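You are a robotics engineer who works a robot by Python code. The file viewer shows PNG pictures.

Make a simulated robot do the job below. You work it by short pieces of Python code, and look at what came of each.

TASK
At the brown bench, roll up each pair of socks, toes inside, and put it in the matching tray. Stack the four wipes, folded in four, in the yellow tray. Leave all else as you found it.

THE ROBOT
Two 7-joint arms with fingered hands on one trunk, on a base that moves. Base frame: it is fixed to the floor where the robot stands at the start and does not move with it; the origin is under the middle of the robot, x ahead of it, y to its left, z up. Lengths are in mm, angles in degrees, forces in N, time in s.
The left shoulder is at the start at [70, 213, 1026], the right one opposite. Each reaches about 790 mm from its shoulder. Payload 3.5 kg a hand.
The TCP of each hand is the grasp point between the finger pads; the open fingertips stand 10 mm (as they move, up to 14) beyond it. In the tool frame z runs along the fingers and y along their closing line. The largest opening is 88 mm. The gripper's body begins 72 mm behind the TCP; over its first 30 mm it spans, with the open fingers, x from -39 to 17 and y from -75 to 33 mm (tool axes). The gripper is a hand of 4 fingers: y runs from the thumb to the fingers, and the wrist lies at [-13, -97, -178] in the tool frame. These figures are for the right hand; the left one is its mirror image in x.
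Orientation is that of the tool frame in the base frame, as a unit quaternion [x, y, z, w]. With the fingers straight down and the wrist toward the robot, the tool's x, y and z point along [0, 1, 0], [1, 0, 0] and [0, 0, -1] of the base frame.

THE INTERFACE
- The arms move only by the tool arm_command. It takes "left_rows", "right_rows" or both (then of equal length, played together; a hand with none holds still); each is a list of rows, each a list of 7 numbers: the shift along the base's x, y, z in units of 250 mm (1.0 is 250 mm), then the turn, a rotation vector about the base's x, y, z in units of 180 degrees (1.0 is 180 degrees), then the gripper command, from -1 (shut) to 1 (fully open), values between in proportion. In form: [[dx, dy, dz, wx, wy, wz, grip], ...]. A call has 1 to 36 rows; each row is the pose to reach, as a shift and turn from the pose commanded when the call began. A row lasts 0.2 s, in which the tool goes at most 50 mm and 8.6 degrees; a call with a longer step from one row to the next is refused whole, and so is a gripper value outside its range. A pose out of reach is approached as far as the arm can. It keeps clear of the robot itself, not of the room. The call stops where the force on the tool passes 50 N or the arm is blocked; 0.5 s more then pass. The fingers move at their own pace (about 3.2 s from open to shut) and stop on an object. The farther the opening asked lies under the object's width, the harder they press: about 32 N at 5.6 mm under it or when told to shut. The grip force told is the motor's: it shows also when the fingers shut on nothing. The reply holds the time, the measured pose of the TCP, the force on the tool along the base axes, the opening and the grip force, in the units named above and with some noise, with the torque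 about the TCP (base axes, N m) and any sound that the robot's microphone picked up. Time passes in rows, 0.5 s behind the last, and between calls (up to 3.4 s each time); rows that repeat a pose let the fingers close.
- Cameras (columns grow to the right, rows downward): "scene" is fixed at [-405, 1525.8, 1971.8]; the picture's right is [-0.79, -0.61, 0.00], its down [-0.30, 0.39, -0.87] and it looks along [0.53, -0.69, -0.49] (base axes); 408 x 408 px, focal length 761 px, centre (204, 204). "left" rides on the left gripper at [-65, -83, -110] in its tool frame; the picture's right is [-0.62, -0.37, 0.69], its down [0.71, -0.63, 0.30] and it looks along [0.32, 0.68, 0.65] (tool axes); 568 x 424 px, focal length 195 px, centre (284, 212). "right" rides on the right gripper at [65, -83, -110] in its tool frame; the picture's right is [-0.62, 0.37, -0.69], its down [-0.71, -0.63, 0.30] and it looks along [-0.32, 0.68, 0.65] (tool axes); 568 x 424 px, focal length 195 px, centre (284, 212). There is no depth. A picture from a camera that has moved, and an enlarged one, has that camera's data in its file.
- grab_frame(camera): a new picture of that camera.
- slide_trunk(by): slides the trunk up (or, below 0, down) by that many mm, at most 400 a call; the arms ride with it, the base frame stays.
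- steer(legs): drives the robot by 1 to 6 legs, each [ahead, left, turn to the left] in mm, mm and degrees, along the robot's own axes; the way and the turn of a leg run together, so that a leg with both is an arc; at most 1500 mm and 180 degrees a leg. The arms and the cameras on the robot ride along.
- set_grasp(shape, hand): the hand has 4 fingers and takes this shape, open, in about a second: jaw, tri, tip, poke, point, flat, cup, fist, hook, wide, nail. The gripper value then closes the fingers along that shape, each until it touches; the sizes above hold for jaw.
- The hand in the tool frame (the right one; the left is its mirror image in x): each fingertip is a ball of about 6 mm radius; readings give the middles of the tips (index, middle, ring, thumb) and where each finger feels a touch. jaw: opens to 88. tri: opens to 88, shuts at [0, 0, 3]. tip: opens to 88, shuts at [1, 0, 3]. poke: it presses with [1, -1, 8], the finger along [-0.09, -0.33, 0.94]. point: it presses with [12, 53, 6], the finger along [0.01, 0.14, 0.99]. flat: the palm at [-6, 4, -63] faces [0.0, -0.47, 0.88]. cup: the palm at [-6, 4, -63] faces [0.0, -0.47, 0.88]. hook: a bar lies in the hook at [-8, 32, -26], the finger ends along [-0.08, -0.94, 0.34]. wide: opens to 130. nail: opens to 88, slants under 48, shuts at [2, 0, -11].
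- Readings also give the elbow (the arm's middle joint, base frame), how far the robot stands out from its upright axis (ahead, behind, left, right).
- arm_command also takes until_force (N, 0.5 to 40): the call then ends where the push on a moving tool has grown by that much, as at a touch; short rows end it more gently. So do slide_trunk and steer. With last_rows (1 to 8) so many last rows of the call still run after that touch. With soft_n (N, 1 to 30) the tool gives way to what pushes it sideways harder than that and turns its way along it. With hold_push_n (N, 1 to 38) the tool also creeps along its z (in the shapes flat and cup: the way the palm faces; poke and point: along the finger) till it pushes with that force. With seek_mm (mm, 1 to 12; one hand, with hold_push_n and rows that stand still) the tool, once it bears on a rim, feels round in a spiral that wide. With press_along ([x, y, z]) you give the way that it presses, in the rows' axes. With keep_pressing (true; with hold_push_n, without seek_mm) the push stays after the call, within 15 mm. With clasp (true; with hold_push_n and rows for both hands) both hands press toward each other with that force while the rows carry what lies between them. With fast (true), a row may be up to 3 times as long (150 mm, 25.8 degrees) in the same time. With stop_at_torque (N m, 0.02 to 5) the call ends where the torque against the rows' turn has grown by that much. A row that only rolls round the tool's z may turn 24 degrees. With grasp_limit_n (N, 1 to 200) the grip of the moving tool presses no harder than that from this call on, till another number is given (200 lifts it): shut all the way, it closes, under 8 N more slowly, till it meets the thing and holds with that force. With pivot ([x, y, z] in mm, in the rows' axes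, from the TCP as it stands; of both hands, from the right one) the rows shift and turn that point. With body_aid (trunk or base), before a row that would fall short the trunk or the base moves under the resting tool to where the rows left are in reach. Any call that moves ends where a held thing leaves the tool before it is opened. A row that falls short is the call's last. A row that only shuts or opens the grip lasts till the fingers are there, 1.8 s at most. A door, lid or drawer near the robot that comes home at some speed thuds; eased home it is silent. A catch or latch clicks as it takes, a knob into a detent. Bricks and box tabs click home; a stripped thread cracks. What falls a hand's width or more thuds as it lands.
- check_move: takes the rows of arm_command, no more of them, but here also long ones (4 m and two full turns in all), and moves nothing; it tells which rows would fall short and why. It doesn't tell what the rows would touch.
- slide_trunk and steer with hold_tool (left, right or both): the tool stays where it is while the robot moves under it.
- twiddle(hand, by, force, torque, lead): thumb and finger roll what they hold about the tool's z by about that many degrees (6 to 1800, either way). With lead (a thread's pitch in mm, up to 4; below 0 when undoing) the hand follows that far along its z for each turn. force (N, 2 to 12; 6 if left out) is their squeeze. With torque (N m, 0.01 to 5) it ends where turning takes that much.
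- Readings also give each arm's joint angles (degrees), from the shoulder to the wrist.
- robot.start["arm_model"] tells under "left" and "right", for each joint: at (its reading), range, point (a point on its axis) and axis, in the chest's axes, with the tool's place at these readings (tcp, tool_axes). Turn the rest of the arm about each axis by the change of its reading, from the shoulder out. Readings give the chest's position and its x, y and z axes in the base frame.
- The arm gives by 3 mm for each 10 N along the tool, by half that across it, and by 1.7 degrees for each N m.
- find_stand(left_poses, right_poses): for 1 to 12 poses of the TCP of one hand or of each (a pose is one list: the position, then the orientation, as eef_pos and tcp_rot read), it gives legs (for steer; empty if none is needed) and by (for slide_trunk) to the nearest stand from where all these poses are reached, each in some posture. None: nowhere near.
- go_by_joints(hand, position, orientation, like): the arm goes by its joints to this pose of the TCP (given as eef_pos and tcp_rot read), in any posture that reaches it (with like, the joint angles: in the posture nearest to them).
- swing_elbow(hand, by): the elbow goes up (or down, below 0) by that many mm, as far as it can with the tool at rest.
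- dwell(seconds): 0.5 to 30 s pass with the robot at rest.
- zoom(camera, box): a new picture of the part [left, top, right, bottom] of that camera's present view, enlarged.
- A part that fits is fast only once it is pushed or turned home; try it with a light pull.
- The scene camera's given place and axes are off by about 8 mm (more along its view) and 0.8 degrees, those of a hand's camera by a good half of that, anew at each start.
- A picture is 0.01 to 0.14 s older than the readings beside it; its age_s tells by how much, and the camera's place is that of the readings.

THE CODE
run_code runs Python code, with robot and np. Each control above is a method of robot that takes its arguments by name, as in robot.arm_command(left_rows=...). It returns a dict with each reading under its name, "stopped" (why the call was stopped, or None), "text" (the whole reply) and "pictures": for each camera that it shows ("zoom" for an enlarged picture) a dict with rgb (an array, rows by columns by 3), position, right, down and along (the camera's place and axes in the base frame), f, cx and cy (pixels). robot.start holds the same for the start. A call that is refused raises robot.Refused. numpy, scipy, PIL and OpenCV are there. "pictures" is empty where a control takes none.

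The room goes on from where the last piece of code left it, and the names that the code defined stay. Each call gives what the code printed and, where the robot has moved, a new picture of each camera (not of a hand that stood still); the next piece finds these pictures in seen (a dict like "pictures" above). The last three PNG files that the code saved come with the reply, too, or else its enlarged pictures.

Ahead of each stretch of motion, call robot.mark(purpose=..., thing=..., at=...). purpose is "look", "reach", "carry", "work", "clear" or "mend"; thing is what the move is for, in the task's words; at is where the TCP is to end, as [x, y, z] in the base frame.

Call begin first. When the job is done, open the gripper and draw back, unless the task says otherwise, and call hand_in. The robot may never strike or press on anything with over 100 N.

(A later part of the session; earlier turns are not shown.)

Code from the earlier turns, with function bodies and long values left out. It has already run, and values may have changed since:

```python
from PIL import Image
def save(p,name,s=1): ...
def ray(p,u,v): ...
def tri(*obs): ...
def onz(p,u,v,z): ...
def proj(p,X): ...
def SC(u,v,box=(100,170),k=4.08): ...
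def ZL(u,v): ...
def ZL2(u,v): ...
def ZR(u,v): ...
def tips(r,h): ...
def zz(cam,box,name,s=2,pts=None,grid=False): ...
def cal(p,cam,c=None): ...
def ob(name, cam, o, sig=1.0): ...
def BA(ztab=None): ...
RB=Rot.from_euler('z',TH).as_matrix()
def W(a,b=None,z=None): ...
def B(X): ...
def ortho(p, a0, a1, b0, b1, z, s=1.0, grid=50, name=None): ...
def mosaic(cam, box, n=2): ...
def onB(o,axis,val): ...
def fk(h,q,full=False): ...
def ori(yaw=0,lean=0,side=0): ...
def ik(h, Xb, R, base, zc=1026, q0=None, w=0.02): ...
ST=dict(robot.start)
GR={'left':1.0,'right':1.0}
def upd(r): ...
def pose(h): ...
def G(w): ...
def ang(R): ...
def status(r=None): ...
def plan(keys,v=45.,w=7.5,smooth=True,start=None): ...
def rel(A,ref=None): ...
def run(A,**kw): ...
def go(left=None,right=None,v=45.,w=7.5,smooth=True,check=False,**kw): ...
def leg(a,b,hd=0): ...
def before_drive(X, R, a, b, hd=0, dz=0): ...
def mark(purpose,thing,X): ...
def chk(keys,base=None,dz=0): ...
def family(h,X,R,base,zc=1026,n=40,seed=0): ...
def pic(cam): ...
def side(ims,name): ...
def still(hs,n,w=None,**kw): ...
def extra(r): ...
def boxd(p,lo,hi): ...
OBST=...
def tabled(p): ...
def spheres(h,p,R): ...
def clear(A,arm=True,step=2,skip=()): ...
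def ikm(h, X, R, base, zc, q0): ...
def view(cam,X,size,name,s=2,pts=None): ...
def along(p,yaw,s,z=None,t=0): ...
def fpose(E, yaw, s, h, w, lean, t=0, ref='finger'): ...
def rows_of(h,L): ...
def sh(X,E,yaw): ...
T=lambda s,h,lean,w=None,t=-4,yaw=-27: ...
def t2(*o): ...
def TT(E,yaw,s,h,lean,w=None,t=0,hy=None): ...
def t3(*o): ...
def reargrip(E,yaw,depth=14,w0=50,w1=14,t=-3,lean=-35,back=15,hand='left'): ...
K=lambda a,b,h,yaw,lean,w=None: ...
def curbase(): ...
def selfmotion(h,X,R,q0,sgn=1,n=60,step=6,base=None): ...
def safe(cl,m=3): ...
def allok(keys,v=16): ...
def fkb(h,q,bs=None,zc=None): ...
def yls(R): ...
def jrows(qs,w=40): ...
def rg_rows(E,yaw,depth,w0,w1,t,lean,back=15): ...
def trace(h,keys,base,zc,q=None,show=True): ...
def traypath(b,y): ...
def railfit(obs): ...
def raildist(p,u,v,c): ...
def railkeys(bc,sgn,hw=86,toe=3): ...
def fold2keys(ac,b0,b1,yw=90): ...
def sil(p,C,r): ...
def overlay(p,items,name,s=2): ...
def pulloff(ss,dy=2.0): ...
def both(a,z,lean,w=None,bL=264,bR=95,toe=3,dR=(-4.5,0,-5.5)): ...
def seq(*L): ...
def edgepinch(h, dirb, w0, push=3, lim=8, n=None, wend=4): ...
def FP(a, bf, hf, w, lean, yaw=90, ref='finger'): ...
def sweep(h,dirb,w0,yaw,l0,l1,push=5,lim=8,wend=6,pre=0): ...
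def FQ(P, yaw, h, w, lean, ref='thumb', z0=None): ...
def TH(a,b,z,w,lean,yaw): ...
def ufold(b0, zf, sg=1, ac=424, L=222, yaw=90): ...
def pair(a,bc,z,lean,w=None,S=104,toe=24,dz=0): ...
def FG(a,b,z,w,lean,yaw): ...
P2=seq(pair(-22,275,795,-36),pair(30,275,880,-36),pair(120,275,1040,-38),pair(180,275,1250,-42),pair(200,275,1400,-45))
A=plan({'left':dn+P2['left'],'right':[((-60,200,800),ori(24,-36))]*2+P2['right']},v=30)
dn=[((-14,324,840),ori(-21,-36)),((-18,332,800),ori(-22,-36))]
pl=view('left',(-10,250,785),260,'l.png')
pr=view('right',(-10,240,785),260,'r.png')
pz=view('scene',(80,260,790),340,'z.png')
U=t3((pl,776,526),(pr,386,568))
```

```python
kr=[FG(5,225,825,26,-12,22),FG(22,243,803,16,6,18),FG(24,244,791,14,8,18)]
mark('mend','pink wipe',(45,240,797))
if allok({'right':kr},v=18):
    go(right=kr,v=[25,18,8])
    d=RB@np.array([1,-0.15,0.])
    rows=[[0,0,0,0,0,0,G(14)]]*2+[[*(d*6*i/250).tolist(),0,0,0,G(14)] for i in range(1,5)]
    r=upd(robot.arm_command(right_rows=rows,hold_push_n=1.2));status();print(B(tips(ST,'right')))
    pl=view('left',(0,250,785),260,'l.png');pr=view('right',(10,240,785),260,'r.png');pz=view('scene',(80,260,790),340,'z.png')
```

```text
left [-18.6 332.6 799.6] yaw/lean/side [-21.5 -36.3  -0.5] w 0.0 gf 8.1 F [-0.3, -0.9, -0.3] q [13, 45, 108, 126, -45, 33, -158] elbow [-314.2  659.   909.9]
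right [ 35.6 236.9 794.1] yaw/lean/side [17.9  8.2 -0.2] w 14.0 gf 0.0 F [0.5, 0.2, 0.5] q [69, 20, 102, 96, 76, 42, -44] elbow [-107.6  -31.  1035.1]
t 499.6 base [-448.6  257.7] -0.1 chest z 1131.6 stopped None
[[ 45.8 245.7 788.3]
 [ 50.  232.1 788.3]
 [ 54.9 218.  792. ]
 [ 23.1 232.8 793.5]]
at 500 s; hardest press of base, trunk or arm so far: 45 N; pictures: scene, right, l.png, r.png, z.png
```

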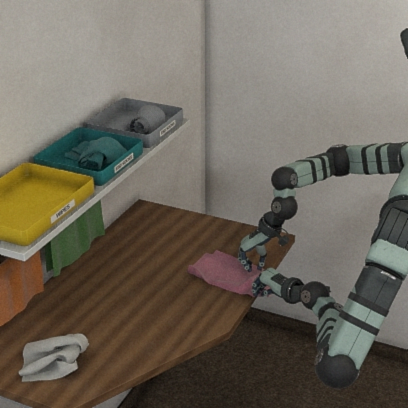

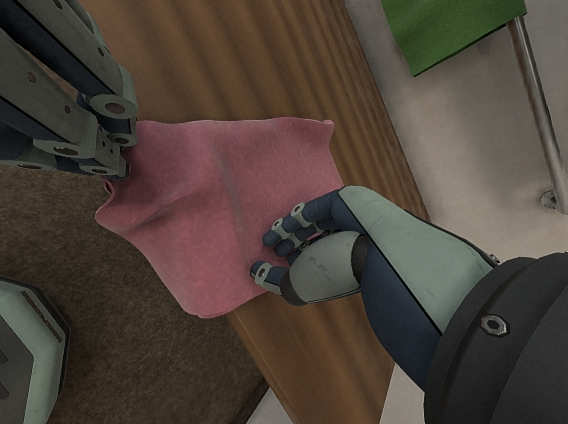

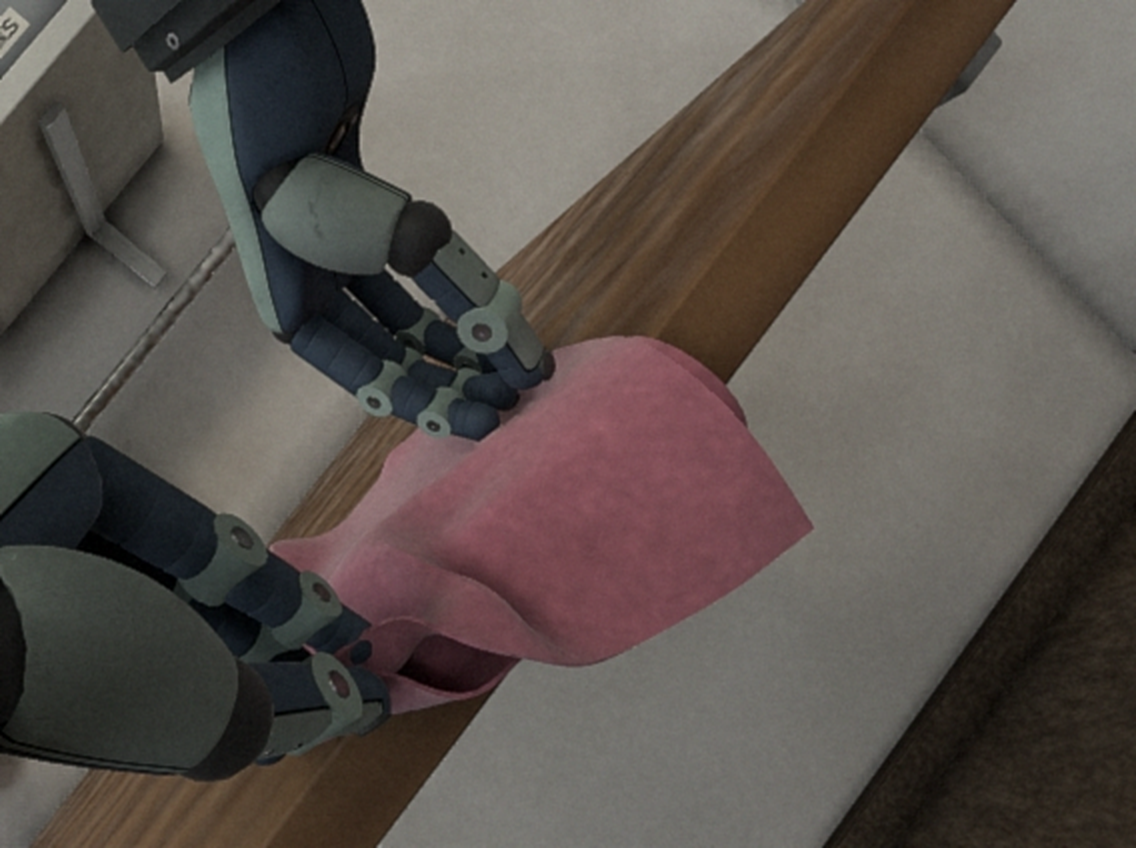

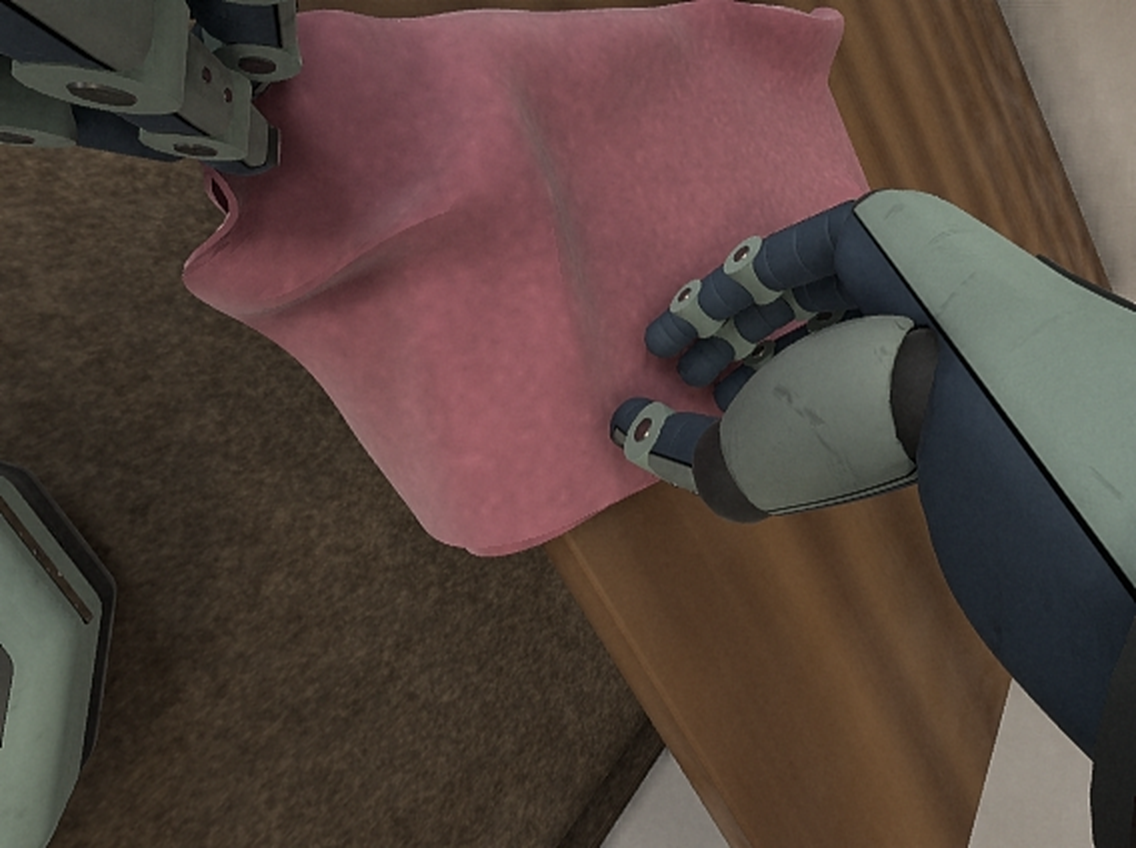

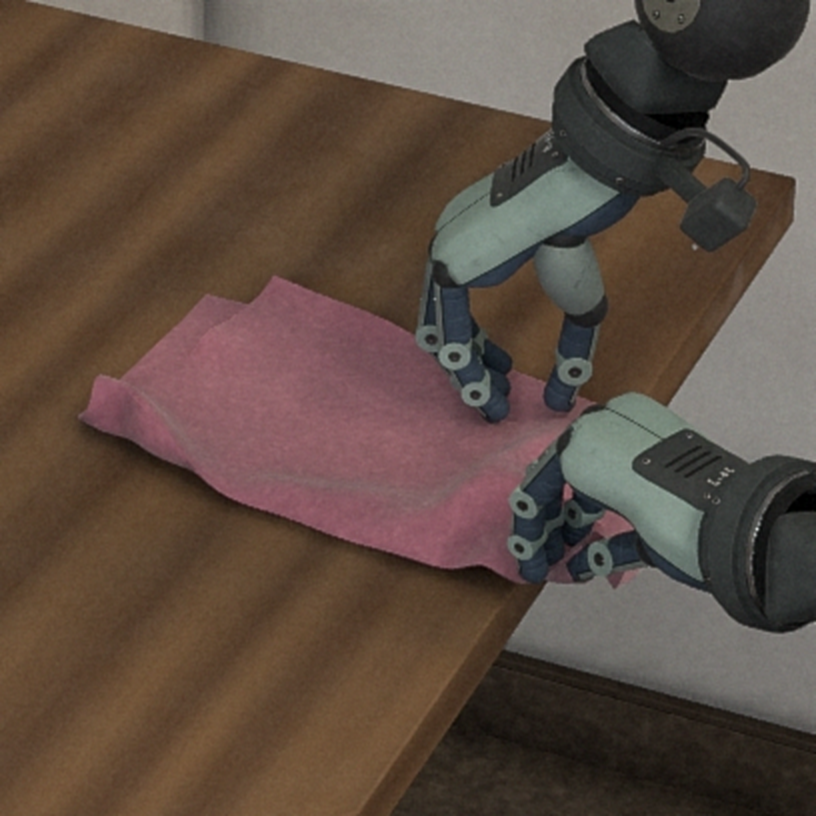

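```python
status()
import inspect
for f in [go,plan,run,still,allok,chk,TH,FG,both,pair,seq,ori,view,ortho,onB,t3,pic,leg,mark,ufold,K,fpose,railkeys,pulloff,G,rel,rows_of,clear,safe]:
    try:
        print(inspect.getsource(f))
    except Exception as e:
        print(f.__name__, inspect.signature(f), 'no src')
```

```text
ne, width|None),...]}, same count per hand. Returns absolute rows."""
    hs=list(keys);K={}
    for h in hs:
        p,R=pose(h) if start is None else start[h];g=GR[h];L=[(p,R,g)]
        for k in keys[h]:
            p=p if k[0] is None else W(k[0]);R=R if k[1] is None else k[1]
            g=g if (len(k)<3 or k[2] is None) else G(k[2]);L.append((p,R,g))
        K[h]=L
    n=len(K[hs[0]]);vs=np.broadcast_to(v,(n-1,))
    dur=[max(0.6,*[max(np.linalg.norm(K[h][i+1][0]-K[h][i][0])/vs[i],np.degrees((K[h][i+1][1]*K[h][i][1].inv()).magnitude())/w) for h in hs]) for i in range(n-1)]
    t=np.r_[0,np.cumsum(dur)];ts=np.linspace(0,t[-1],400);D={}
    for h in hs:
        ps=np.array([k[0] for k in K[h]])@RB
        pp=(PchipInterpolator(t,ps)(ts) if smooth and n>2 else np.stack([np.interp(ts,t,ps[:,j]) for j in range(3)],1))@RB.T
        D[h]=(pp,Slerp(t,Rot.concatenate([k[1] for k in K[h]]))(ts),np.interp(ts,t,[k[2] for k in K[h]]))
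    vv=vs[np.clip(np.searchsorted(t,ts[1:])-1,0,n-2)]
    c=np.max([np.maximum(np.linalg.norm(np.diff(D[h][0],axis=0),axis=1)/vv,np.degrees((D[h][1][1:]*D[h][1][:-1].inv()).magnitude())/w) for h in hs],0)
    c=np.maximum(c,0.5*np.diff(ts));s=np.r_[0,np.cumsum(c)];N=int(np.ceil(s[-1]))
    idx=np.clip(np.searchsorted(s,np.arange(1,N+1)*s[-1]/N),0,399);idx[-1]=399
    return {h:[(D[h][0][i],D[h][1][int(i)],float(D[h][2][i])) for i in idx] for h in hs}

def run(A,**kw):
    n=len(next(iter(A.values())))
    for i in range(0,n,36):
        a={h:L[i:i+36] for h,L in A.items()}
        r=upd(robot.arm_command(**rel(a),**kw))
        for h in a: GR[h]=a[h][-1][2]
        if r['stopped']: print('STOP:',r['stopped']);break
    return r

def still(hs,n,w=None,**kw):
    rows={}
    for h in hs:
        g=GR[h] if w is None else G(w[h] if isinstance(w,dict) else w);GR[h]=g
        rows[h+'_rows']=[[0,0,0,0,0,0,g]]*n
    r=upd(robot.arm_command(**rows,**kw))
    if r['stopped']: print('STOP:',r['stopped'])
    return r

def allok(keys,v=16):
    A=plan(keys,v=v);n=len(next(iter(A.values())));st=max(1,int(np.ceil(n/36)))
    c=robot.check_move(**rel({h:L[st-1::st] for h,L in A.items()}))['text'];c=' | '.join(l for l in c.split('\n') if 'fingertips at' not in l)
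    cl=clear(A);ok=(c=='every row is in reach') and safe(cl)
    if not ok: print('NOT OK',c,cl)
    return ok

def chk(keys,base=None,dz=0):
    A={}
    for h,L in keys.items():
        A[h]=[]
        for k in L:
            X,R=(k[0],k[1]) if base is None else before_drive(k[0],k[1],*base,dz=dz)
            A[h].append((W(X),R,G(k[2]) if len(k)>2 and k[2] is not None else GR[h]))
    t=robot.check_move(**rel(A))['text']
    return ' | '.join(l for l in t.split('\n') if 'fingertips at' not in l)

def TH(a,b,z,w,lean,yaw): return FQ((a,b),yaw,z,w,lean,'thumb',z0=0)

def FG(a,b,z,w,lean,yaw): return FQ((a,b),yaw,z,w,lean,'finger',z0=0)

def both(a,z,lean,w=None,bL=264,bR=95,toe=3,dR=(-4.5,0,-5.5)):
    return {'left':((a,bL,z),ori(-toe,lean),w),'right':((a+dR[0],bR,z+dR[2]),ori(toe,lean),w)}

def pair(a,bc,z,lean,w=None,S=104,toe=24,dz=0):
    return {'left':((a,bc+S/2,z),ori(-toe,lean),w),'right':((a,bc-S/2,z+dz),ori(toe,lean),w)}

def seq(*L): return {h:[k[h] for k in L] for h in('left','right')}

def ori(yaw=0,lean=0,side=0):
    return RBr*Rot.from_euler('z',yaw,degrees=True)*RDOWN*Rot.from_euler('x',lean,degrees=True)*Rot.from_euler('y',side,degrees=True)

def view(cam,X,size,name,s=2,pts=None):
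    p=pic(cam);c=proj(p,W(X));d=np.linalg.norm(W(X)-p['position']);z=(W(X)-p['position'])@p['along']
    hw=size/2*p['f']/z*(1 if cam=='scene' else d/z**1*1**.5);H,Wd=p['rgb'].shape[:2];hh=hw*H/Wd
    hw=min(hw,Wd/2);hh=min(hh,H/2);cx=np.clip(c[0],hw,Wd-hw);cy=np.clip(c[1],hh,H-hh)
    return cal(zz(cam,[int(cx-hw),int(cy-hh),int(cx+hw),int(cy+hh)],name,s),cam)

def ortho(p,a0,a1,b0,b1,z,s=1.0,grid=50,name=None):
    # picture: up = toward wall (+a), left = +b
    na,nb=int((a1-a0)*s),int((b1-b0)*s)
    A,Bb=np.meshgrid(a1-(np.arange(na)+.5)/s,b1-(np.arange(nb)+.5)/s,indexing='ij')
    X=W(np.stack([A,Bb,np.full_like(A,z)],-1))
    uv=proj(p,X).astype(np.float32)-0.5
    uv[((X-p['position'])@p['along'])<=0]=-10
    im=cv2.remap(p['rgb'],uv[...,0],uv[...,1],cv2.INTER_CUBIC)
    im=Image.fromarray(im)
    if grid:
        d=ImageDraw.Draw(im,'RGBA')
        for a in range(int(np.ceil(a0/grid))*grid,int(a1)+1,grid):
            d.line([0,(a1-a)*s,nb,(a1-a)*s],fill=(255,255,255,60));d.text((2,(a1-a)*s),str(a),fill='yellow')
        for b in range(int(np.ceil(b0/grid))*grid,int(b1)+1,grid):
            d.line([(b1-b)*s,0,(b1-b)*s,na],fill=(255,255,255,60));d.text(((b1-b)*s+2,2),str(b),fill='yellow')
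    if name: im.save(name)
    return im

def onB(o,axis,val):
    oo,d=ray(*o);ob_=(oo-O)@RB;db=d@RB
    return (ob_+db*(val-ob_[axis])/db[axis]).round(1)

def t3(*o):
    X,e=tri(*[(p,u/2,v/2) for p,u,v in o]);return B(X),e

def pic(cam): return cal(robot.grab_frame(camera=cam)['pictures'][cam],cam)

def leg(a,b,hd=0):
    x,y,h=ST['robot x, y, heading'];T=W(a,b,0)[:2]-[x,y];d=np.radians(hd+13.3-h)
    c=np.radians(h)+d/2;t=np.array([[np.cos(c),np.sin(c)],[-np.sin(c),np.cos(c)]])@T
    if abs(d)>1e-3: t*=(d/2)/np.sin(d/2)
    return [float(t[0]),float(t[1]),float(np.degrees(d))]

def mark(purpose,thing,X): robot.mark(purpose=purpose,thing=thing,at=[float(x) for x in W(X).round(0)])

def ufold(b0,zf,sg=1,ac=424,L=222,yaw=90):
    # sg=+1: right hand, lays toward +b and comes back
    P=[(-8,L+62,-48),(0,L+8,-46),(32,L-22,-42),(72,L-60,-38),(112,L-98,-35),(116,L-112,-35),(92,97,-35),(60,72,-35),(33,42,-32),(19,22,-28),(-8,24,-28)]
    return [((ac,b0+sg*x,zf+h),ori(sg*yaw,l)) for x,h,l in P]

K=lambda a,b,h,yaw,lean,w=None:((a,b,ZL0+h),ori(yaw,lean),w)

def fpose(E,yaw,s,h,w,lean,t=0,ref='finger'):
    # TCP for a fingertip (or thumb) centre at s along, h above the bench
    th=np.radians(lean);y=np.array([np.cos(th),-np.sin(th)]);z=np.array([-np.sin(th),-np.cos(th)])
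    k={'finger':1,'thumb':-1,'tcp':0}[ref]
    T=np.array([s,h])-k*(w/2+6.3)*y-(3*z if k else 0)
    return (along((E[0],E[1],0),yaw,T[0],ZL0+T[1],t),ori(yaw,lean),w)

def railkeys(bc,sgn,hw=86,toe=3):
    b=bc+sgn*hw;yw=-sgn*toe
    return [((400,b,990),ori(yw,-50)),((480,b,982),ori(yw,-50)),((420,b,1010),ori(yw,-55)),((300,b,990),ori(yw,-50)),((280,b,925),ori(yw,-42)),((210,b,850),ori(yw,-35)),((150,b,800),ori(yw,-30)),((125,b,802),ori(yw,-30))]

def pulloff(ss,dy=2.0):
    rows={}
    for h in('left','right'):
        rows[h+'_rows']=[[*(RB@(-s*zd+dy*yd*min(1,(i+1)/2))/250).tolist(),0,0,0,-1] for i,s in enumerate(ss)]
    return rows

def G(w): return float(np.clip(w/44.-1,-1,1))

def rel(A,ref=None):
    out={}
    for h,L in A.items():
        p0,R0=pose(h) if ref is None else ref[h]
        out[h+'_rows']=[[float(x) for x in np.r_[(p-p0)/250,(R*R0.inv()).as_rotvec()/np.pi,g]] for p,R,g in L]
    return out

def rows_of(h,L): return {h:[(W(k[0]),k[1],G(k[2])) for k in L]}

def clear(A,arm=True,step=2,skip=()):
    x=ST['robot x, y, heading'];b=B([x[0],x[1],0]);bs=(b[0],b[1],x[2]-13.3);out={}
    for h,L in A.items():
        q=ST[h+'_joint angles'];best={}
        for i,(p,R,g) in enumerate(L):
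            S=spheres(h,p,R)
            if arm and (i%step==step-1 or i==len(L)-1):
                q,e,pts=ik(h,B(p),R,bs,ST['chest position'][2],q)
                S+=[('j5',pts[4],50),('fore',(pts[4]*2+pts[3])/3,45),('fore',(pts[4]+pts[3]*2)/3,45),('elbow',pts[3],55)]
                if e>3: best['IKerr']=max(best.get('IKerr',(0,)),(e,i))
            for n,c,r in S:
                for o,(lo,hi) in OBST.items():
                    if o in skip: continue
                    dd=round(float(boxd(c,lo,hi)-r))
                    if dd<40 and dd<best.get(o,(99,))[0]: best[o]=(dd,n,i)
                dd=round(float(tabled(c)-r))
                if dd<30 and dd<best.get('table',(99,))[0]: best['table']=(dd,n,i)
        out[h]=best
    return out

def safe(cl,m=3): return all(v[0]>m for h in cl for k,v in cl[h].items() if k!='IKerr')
at 500 s; hardest press of base, trunk or arm so far: 45 N; pictures: none, as the robot has not moved
```

```python
status()
ps=pic('scene');pl=pic('left');pr=pic('right')
Image.fromarray(ps['rgb']).resize((1020,1020),Image.BICUBIC).save('s.png')
Image.fromarray(pl['rgb']).resize((1136,848),Image.BICUBIC).save('l.png')
Image.fromarray(pr['rgb']).resize((1136,848),Image.BICUBIC).save('r.png')
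print(OBST)
```

```text
left [-18.6 332.6 799.6] yaw/lean/side [-21.5 -36.3  -0.5] w 0.0 gf 8.1 F [-0.3, -0.9, -0.3] q [13, 45, 108, 126, -45, 33, -158] elbow [-314.2  659.   909.9]
right [ 35.6 236.9 794.1] yaw/lean/side [17.9  8.2 -0.2] w 14.0 gf 0.0 F [0.5, 0.2, 0.5] q [69, 20, 102, 96, 76, 42, -44] elbow [-107.6  -31.  1035.1]
t 499.6 base [-448.6  257.7] -0.1 chest z 1131.6 stopped None
{'shelf': ((317, 56, 1100), (530, 835, 1119)), 'trays': ((323, 73, 1119), (530, 820, 1163)), 'wall': ((530, -2000, 0), (600, 3000, 3000)), 'rail': ((457, 10, 974), (475, 900, 992)), 'brk1': ((440, 160, 1015), (530, 182, 1100)), 'brk2': ((440, 705, 1015), (530, 735, 1100)), 'sidewall': ((-3000, -600, 0), (600, -490, 3000))}
at 500 s; hardest press of base, trunk or arm so far: 45 N; pictures: s.png, l.png, r.png
```

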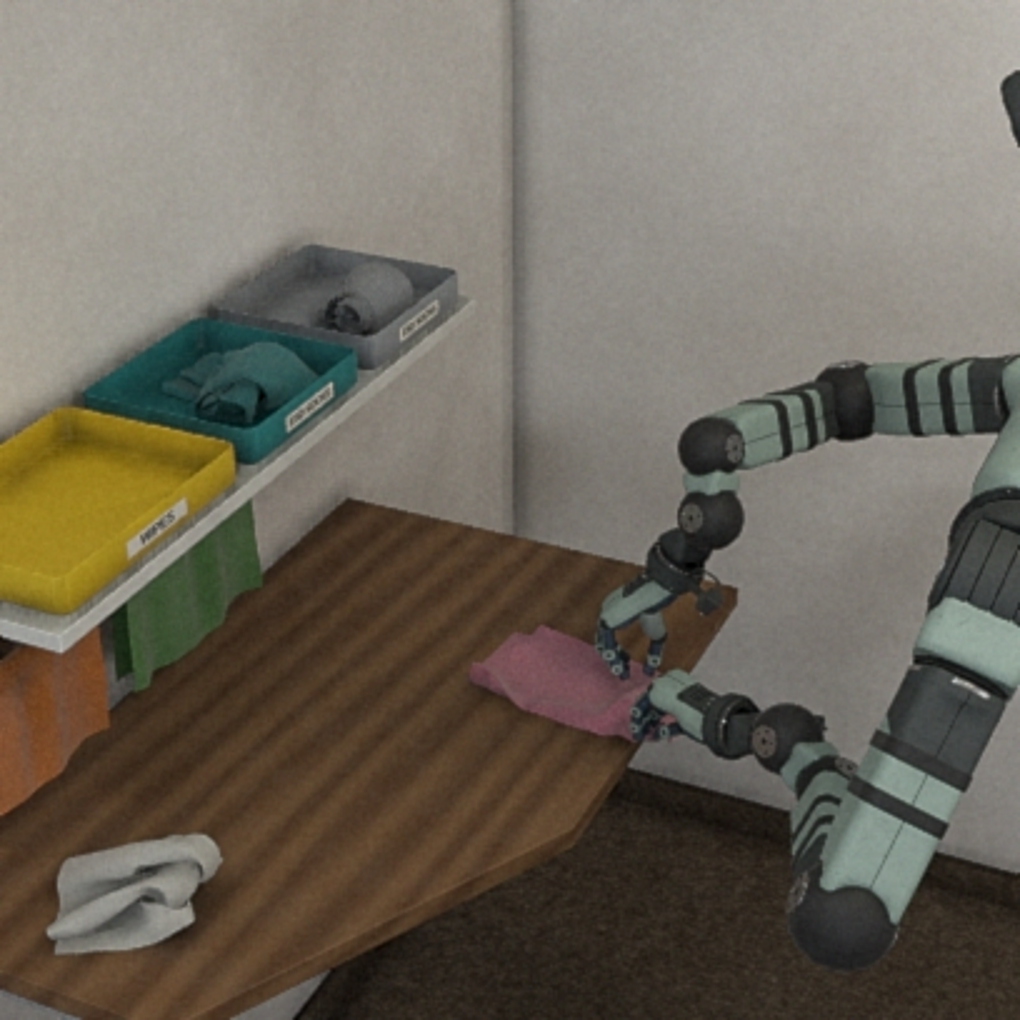

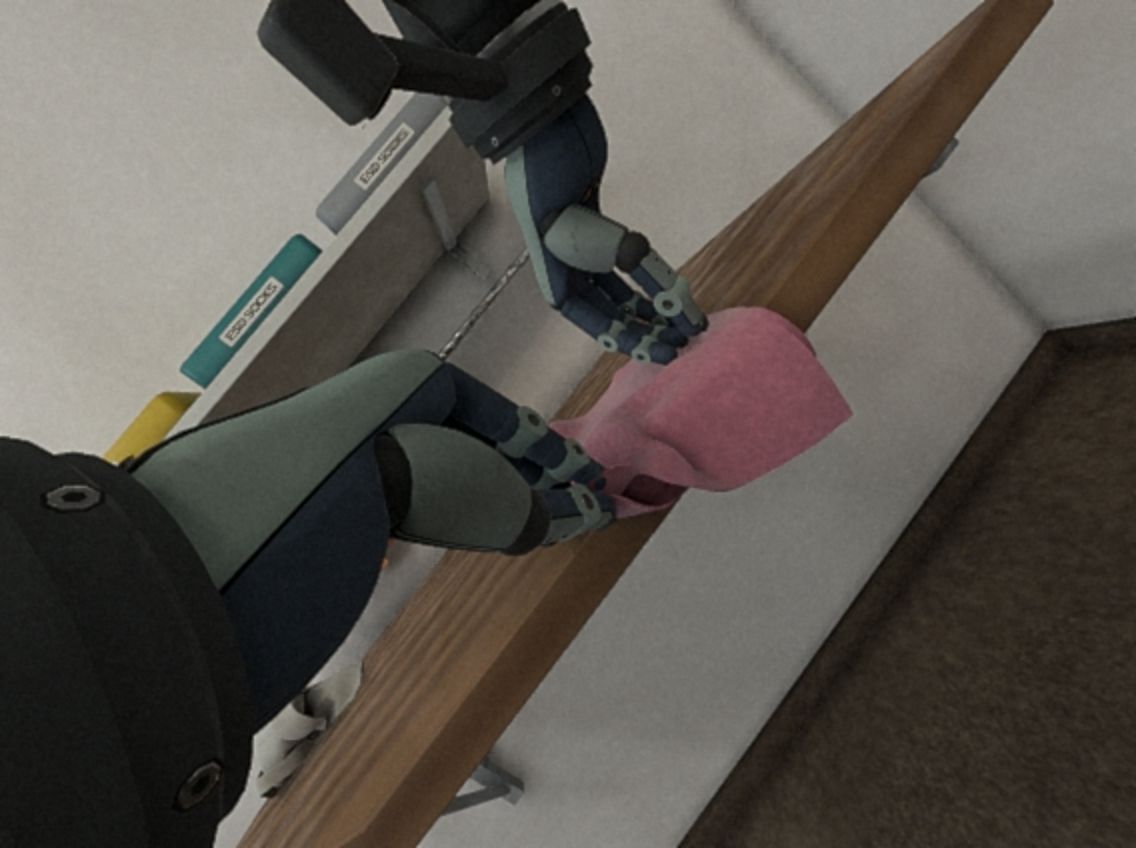

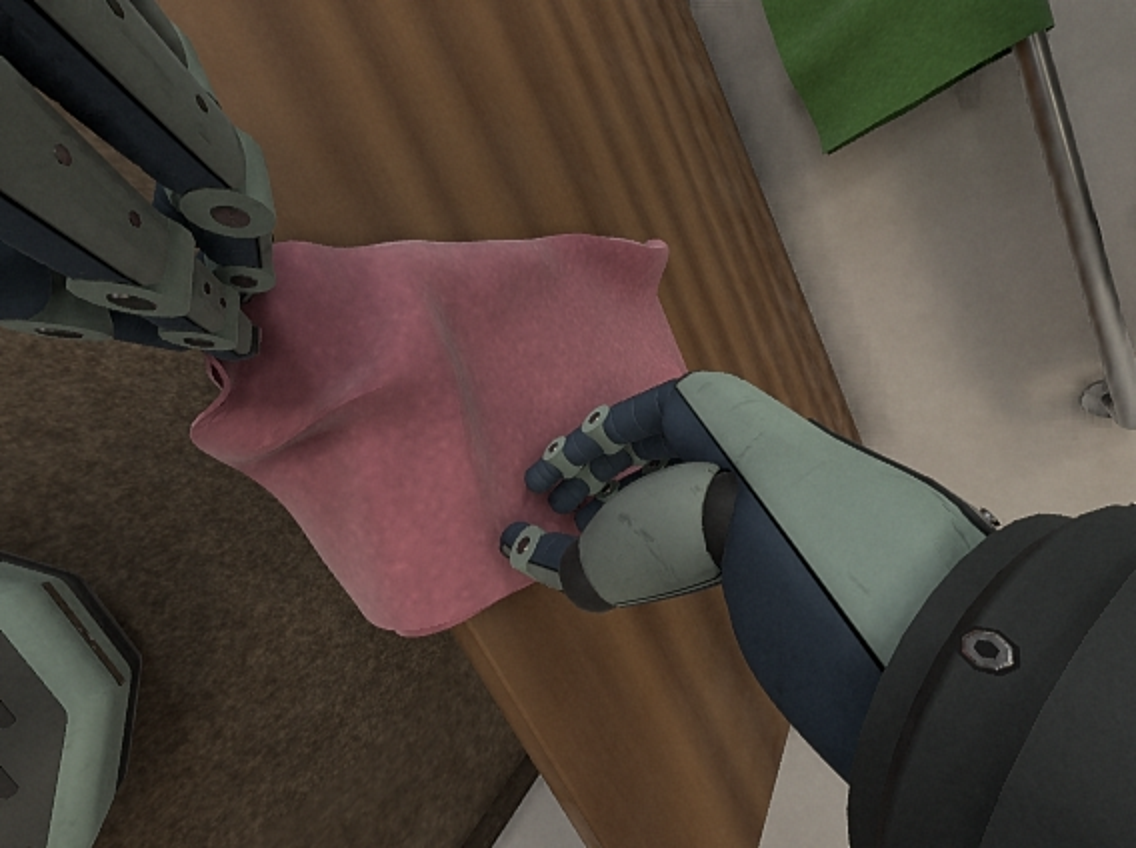

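```python
print(B(tips(ST,'right')).round(1))
p,R=pose('right');X=B(p);print(X)
mark('work','pink wipe',(X[0]+20,X[1],X[2]-2))
A={'right':[(W((X[0],X[1],X[2]-2.2)),R,GR['right'])]*3}
r=run(A);status();print(r['text'])
```

```text
[[ 45.8 245.7 788.3]
 [ 50.  232.1 788.3]
 [ 54.9 218.  792. ]
 [ 23.1 232.8 793.5]]
[ 35.6 236.9 794.1]
left [-18.8 332.6 799.7] yaw/lean/side [-21.6 -36.3  -0.3] w 0.0 gf 8.0 F [-0.4, -0.6, -0.3] q [13, 45, 108, 126, -45, 33, -159] elbow [-314.3  659.1  909. ]
right [ 36.3 237.2 791.7] yaw/lean/side [17.9  8.2 -0.2] w 14.0 gf 0.0 F [0.3, 0.0, 1.3] q [70, 20, 100, 96, 75, 41, -44] elbow [-106.5  -30.  1037.9]
t 500.8 base [-448.6  257.7] -0.1 chest z 1130.6 stopped None
time: 500.8
left_eef_pos: [499.8, 157.3, 799.7]
left_tcp_rot: [0.719, 0.621, 0.202, 0.237]
left_contact_force: [-0.4, -0.6, -0.3]
left_mean force: [-0.38, -0.76, -0.23]
left_wrist_torque: [0.02, -0.05, 0.09]
left_width: 0.0
left_gripper_force: 8.0
left_shape: jaw
left_fingertips: [[-5.7, 3.0, 3.8], [8.7, 1.9, 5.0], [22.8, -1.1, -0.6], [0.3, -9.2, 3.7]]
left_joint angles: [13.1, 44.6, 107.5, 125.9, -44.6, 33.1, -158.6]
left_elbow: [137.1, 407.0, 909.0]
right_eef_pos: [575.4, 77.1, 791.7]
right_tcp_rot: [0.49, 0.869, -0.063, -0.034]
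right_contact_force: [0.3, 0.0, 1.3]
right_mean force: [0.43, 0.1, 0.76]
right_wrist_torque: [-0.04, 0.08, 0.03]
right_width: 14.0
right_gripper_force: 0.0
right_shape: jaw
right_fingertips: [[5.8, 11.4, 3.9], [-8.9, 12.9, 4.0], [-23.8, 12.7, 0.4], [0.0, -13.0, 2.5]]
right_joint angles: [70.0, 20.4, 100.2, 96.2, 74.6, 41.4, -43.5]
right_elbow: [497.9, -215.8, 1037.9]
right joints allow a turn about the tool's z of: [70.0, -150.0]
trunk travel left (down, up): [-695.0, 145.0]
robot x, y, heading: [98.7, -14.5, 13.2]
stands out: [540.0, 260.0, 470.0, 350.0]
chest position: [103.0, -11.0, 1130.6]
chest axes: [[0.9739, 0.227, -0.0025], [-0.227, 0.9739, -0.0005], [0.0023, 0.0011, 1.0]]
hardest press of base, trunk or arm so far: 45 N
stops so far: 1
at 501 s; hardest press of base, trunk or arm so far: 45 N; pictures: scene
```

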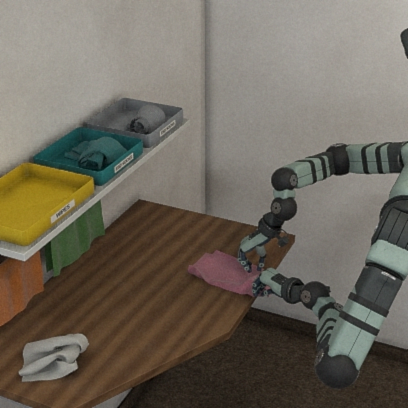

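```python
p,R=pose('right');X=B(p);print(X)
pr0=pic('right');pl0=pic('left')
L=[(X[0]+1,X[1],790.4)]+[(X[0]+d,X[1]+0.1*d,790.3) for d in (4,8,12,16,20,20)]
r=run({'right':[(W(x),R,GR['right']) for x in L]});status();print(r.get('right_mean force'),[k for k in r if 'touch' in k])
pl=pic('left');pr=pic('right')
Image.fromarray(pl['rgb']).resize((1136,848),Image.BICUBIC).save('l.png')
Image.fromarray(pr['rgb']).resize((1136,848),Image.BICUBIC).save('r.png')
```

```text
[ 36.3 237.2 791.7]
left [-18.8 332.4 799.7] yaw/lean/side [-21.5 -36.3  -0.5] w 0.0 gf 7.9 F [-0.4, -0.8, -0.3] q [13, 45, 108, 126, -44, 33, -158] elbow [-314.5  659.1  910. ]
right [ 56.3 238.5 791.5] yaw/lean/side [17.9  8.1 -0.1] w 14.0 gf 0.1 F [-0.9, -0.4, 3.8] q [73, 20, 96, 91, 69, 38, -47] elbow [-100.6  -26.5 1052.1]
t 502.5 base [-448.6  257.7] -0.1 chest z 1131.6 stopped None
None []
at 503 s; hardest press of base, trunk or arm so far: 45 N; pictures: scene, right, l.png, r.png
```

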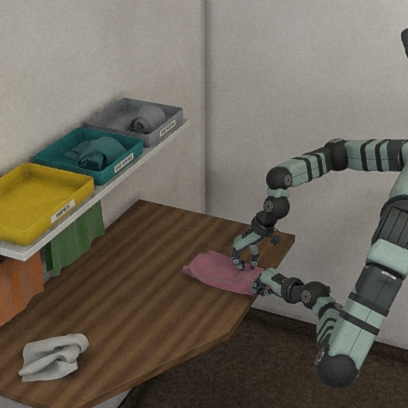

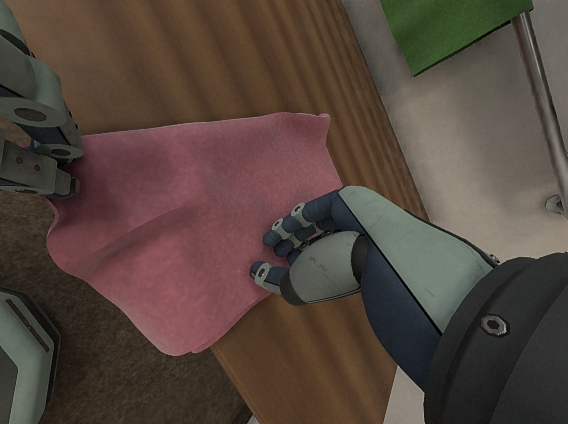

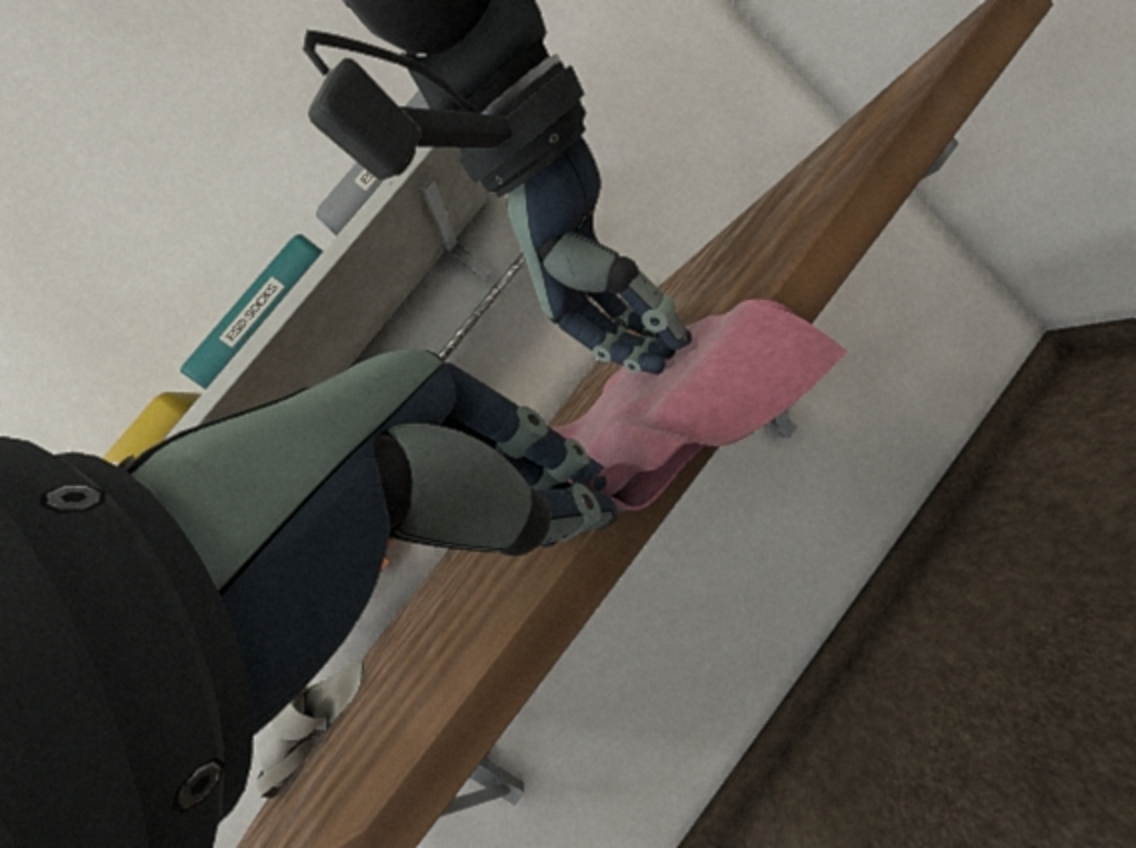

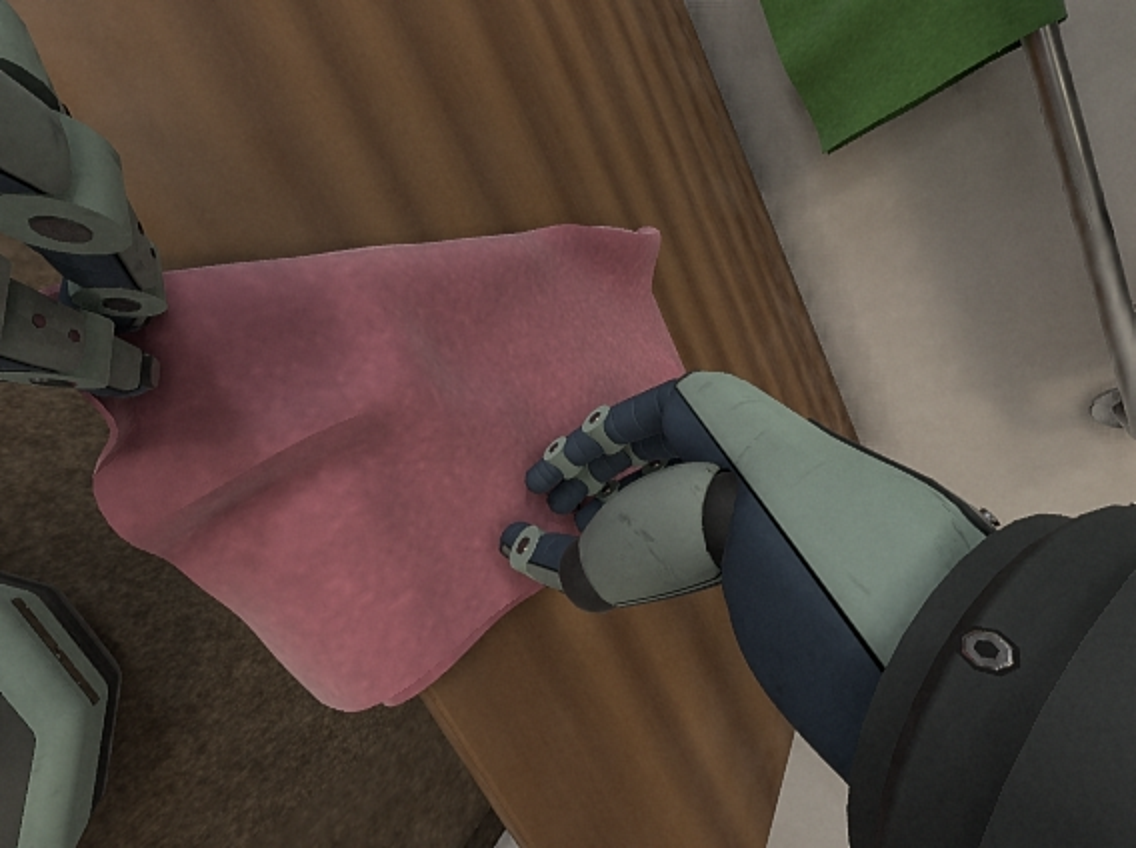

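```python
zl=view('left',(-15,240,765),150,'l.png')
zr=view('right',(-10,240,770),130,'r.png')
zs=view('scene',(70,260,780),380,'s.png')
```

```text
at 503 s; hardest press of base, trunk or arm so far: 45 N; pictures: l.png, r.png, s.png
```

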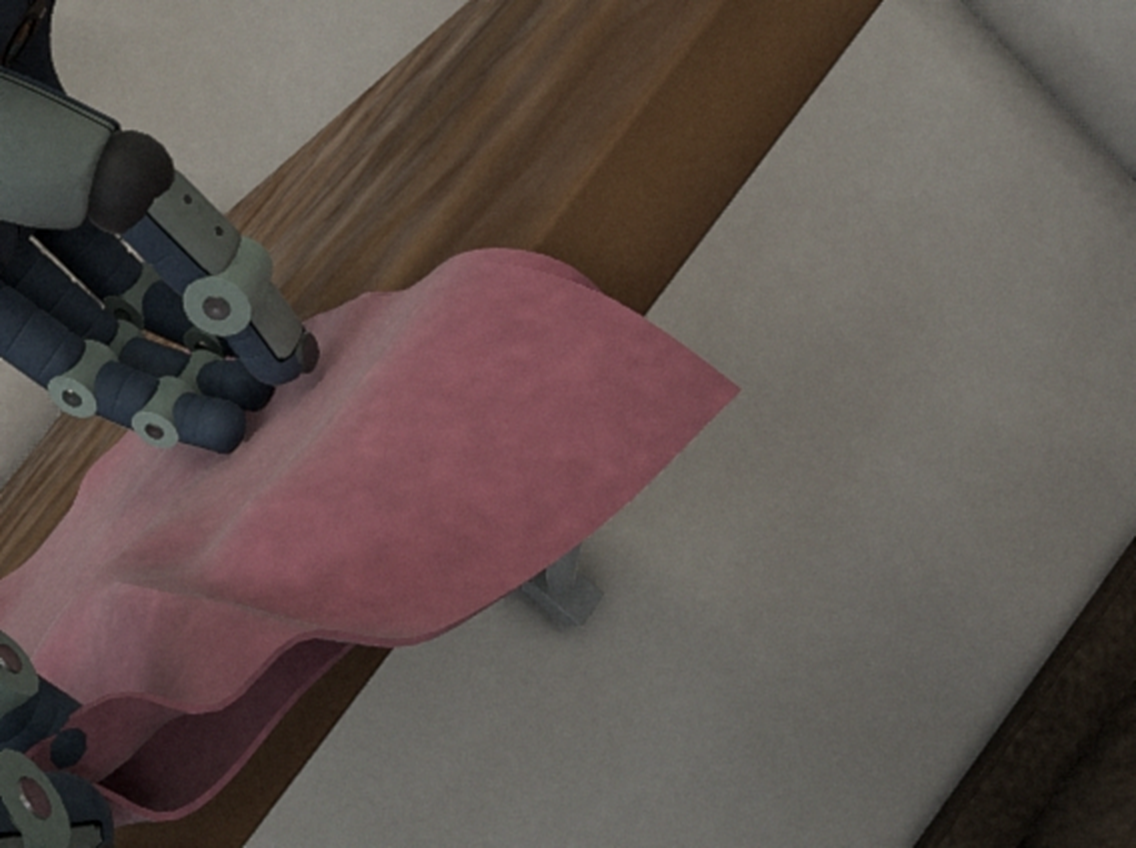

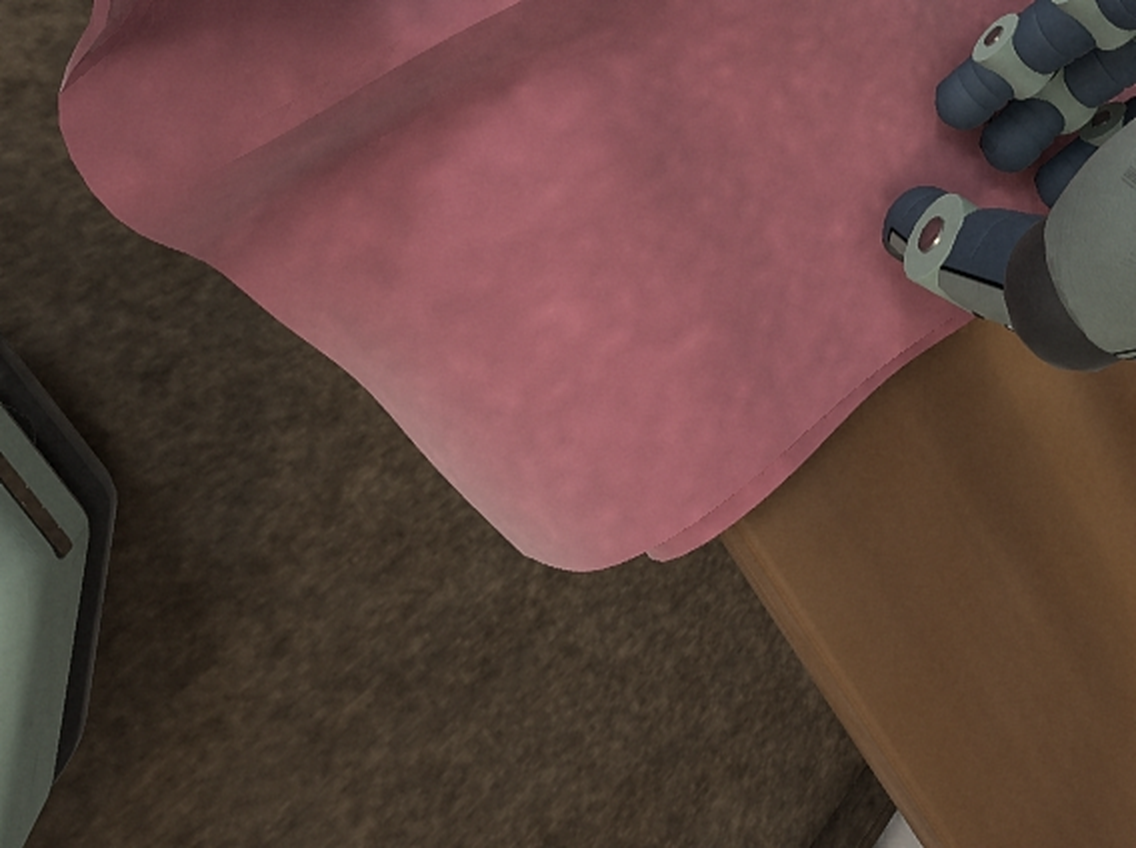

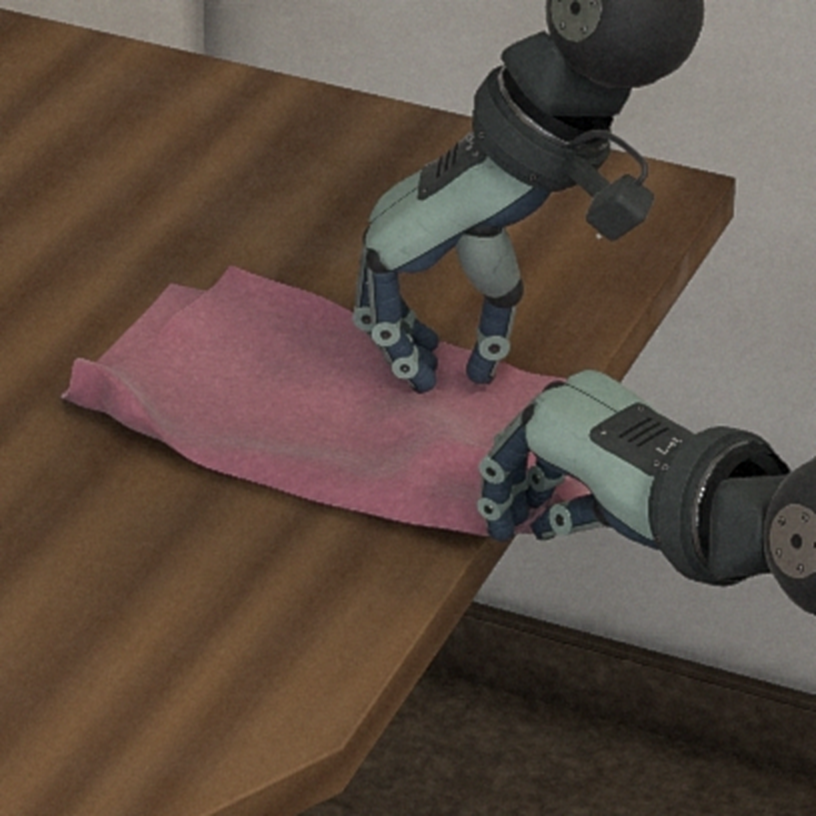

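```python
print('upper corner',t3((zl,740,389),(zs,590,490)))
for b in (215,225,235): print(b,'upL',onB((zl,370,194.5),1,b),'lowL',onB((zl,300,145),1,b),'lowL0',onB((zl,270,127),1,b))
for z in (782,775,770,765): print(z,'lowR',onB((zr,328,280),2,z),'upR',onB((zr,290,285),2,z),onB((zr,262,277),2,z),'edge',onB((zr,361,269),2,z))
for b in (270,285,300): print(b,'low near edge',onB((zl,175,325),1,b),onB((zl,100,400),1,b))
print(B(zl['position']),B(zr['position']))
print('far',[onB((zs,u/2,v/2),2,783) for u,v in[(170,284),(232,266),(63,398)]])
```

```text
upper corner (array([ -5. , 213. , 734.2]), [6.7, 6.7])
215 upL [-12.5 215.  744.7] lowL [ -6.6 215.  770.8] lowL0 [ -2.9 215.  781.1]
225 upL [-26.4 225.  753.6] lowL [-21.  225.  777.2] lowL0 [-17.6 225.  786.6]
235 upL [-40.2 235.  762.5] lowL [-35.4 235.  783.7] lowL0 [-32.4 235.  792.1]
782 lowR [-11.  220.8 782. ] upR [-18.1 227.3 782. ] [-21.6 234.  782. ] edge [ -3.3 216.1 782. ]
775 lowR [-10.6 217.5 775. ] upR [-18.1 224.3 775. ] [-21.9 231.4 775. ] edge [ -2.5 212.5 775. ]
770 lowR [-10.3 215.1 770. ] upR [-18.1 222.2 770. ] [-22.  229.5 770. ] edge [ -2.  209.9 770. ]
765 lowR [-10.1 212.7 765. ] upR [-18.1 220.  765. ] [-22.2 227.6 765. ] edge [ -1.4 207.4 765. ]
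270 low near edge [ 61.1 270.  735.5] [1794.7  270.   -21.8]
285 low near edge [ -1.4 285.  764.9] [1249.4  285.   218.5]
300 low near edge [-64.  300.  794.4] [704.2 300.  458.8]
[-163.5  323.9  841.1] [-17.5 282.6 911.4]
far [array([214.8, 214.4, 783. ]), array([194.2, 187.2, 783. ]), array([218.5, 323.2, 783. ])]
at 503 s; hardest press of base, trunk or arm so far: 45 N; pictures: none, as the robot has not moved
```

```python
print(B(pose('right')[0]))
for ln in (-50,-60,-68):
  for yw in (10,20):
    ks=[((50,236,806),ori(18,4),20),((10,232,820),ori(yw,-20),44),TH(-50,232,775,56,ln+10,yw),TH(-38,232,738,56,ln,yw),TH(-9,234,738,56,ln,yw),TH(-8,234,760,50,ln,yw),TH(-9,234,786,30,ln,yw)]
    print(ln,yw,allok({'right':ks},v=40), np.round(ks[4][0]))
```

```text
[ 56.3 238.5 791.5]
-50 10 True [ 10. 237. 766.]
-50 20 True [ 10. 241. 766.]
NOT OK right hand would fall short: row 8, 9, 10, 11 (row 8: joint 6 at its end (1 is at the shoulder); short by 3.0 mm and 3.0 degrees; another posture of the arm reaches the last pose; with body_aid the robot looks for a place from which the rows are in reach) {'right': {'IKerr': (20.5, 10), 'table': (26, 'knuckle', 9)}}
-60 10 False [  5. 237. 769.]
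NOT OK right hand would fall short: row 9, 11 (row 9: joint 6 at its end (1 is at the shoulder); short by 25.0 mm and 6.0 degrees; another posture of the arm reaches the last pose; with body_aid the robot looks for a place from which the rows are in reach) {'right': {'IKerr': (14.5, 10), 'table': (23, 'knuckle', 9)}}
-60 20 False [  5. 239. 769.]
NOT OK right hand would fall short: row 9, 10, 11, 12, 13 (row 9: joint 6 at its end (1 is at the shoulder); short by 6.0 mm and 6.0 degrees; another posture of the arm reaches the last pose; with body_aid the robot looks for a place from which the rows are in reach) {'right': {'IKerr': (41.7, 12)}}
-68 10 False [  1. 236. 771.]
NOT OK right hand would fall short: row 9, 10, 11, 12 (row 9: joint 6 at its end (1 is at the shoulder); short by 6.0 mm and 7.0 degrees; another posture of the arm reaches the last pose; with body_aid the robot looks for a place from which the rows are in reach) {'right': {'IKerr': (42.1, 9), 'table': (28, 'knuckle', 10)}}
-68 20 False [  0. 237. 771.]
at 503 s; hardest press of base, trunk or arm so far: 45 N; pictures: scene
```

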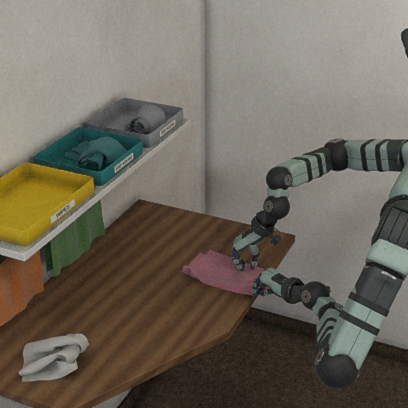

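```python
ln,yw=-54,14
ks=[((54,237,806),ori(18,4),20),((5,232,822),ori(yw,-20),44),TH(-58,232,778,60,ln+8,yw),TH(-42,232,738,62,ln,yw),TH(-22,234,734,62,ln,yw)]
ks2=ks+[TH(-8,234,740,60,ln,yw),TH(-8,234,760,50,ln,yw),TH(-9,234,786,30,ln,yw)]
if allok({'right':ks2},v=35):
    mark('reach','pink wipe',ks[-1][0])
    r=go(right=ks,v=35);status();print(B(tips(ST,'right')).round(1))
    zl=view('left',(-15,240,765),150,'l.png')
    zr=view('right',(-10,240,770),130,'r.png')
```

```text
left [-19.  333.4 799.3] yaw/lean/side [-21.5 -36.3  -0.5] w 0.0 gf 8.6 F [-0.6, -0.7, -0.2] q [13, 45, 108, 126, -44, 33, -158] elbow [-314.3  659.1  909.1]
right [-29.  238.3 781.3] yaw/lean/side [ 14.4 -50.7  -0.4] w 61.9 gf 0.0 F [1.2, 2.5, 0.8] q [85, -12, 18, 113, 6, 115, -14] elbow [ -93.9  117.9 1079. ]
t 505.1 base [-448.7  257.6] -0.1 chest z 1130.9 stopped None
[[ -5.6 249.6 806.8]
 [ -1.6 236.1 808.2]
 [ -1.3 221.6 809.8]
 [-49.6 234.  750.3]]
at 505 s; hardest press of base, trunk or arm so far: 45 N; pictures: scene, right, l.png, r.png
```

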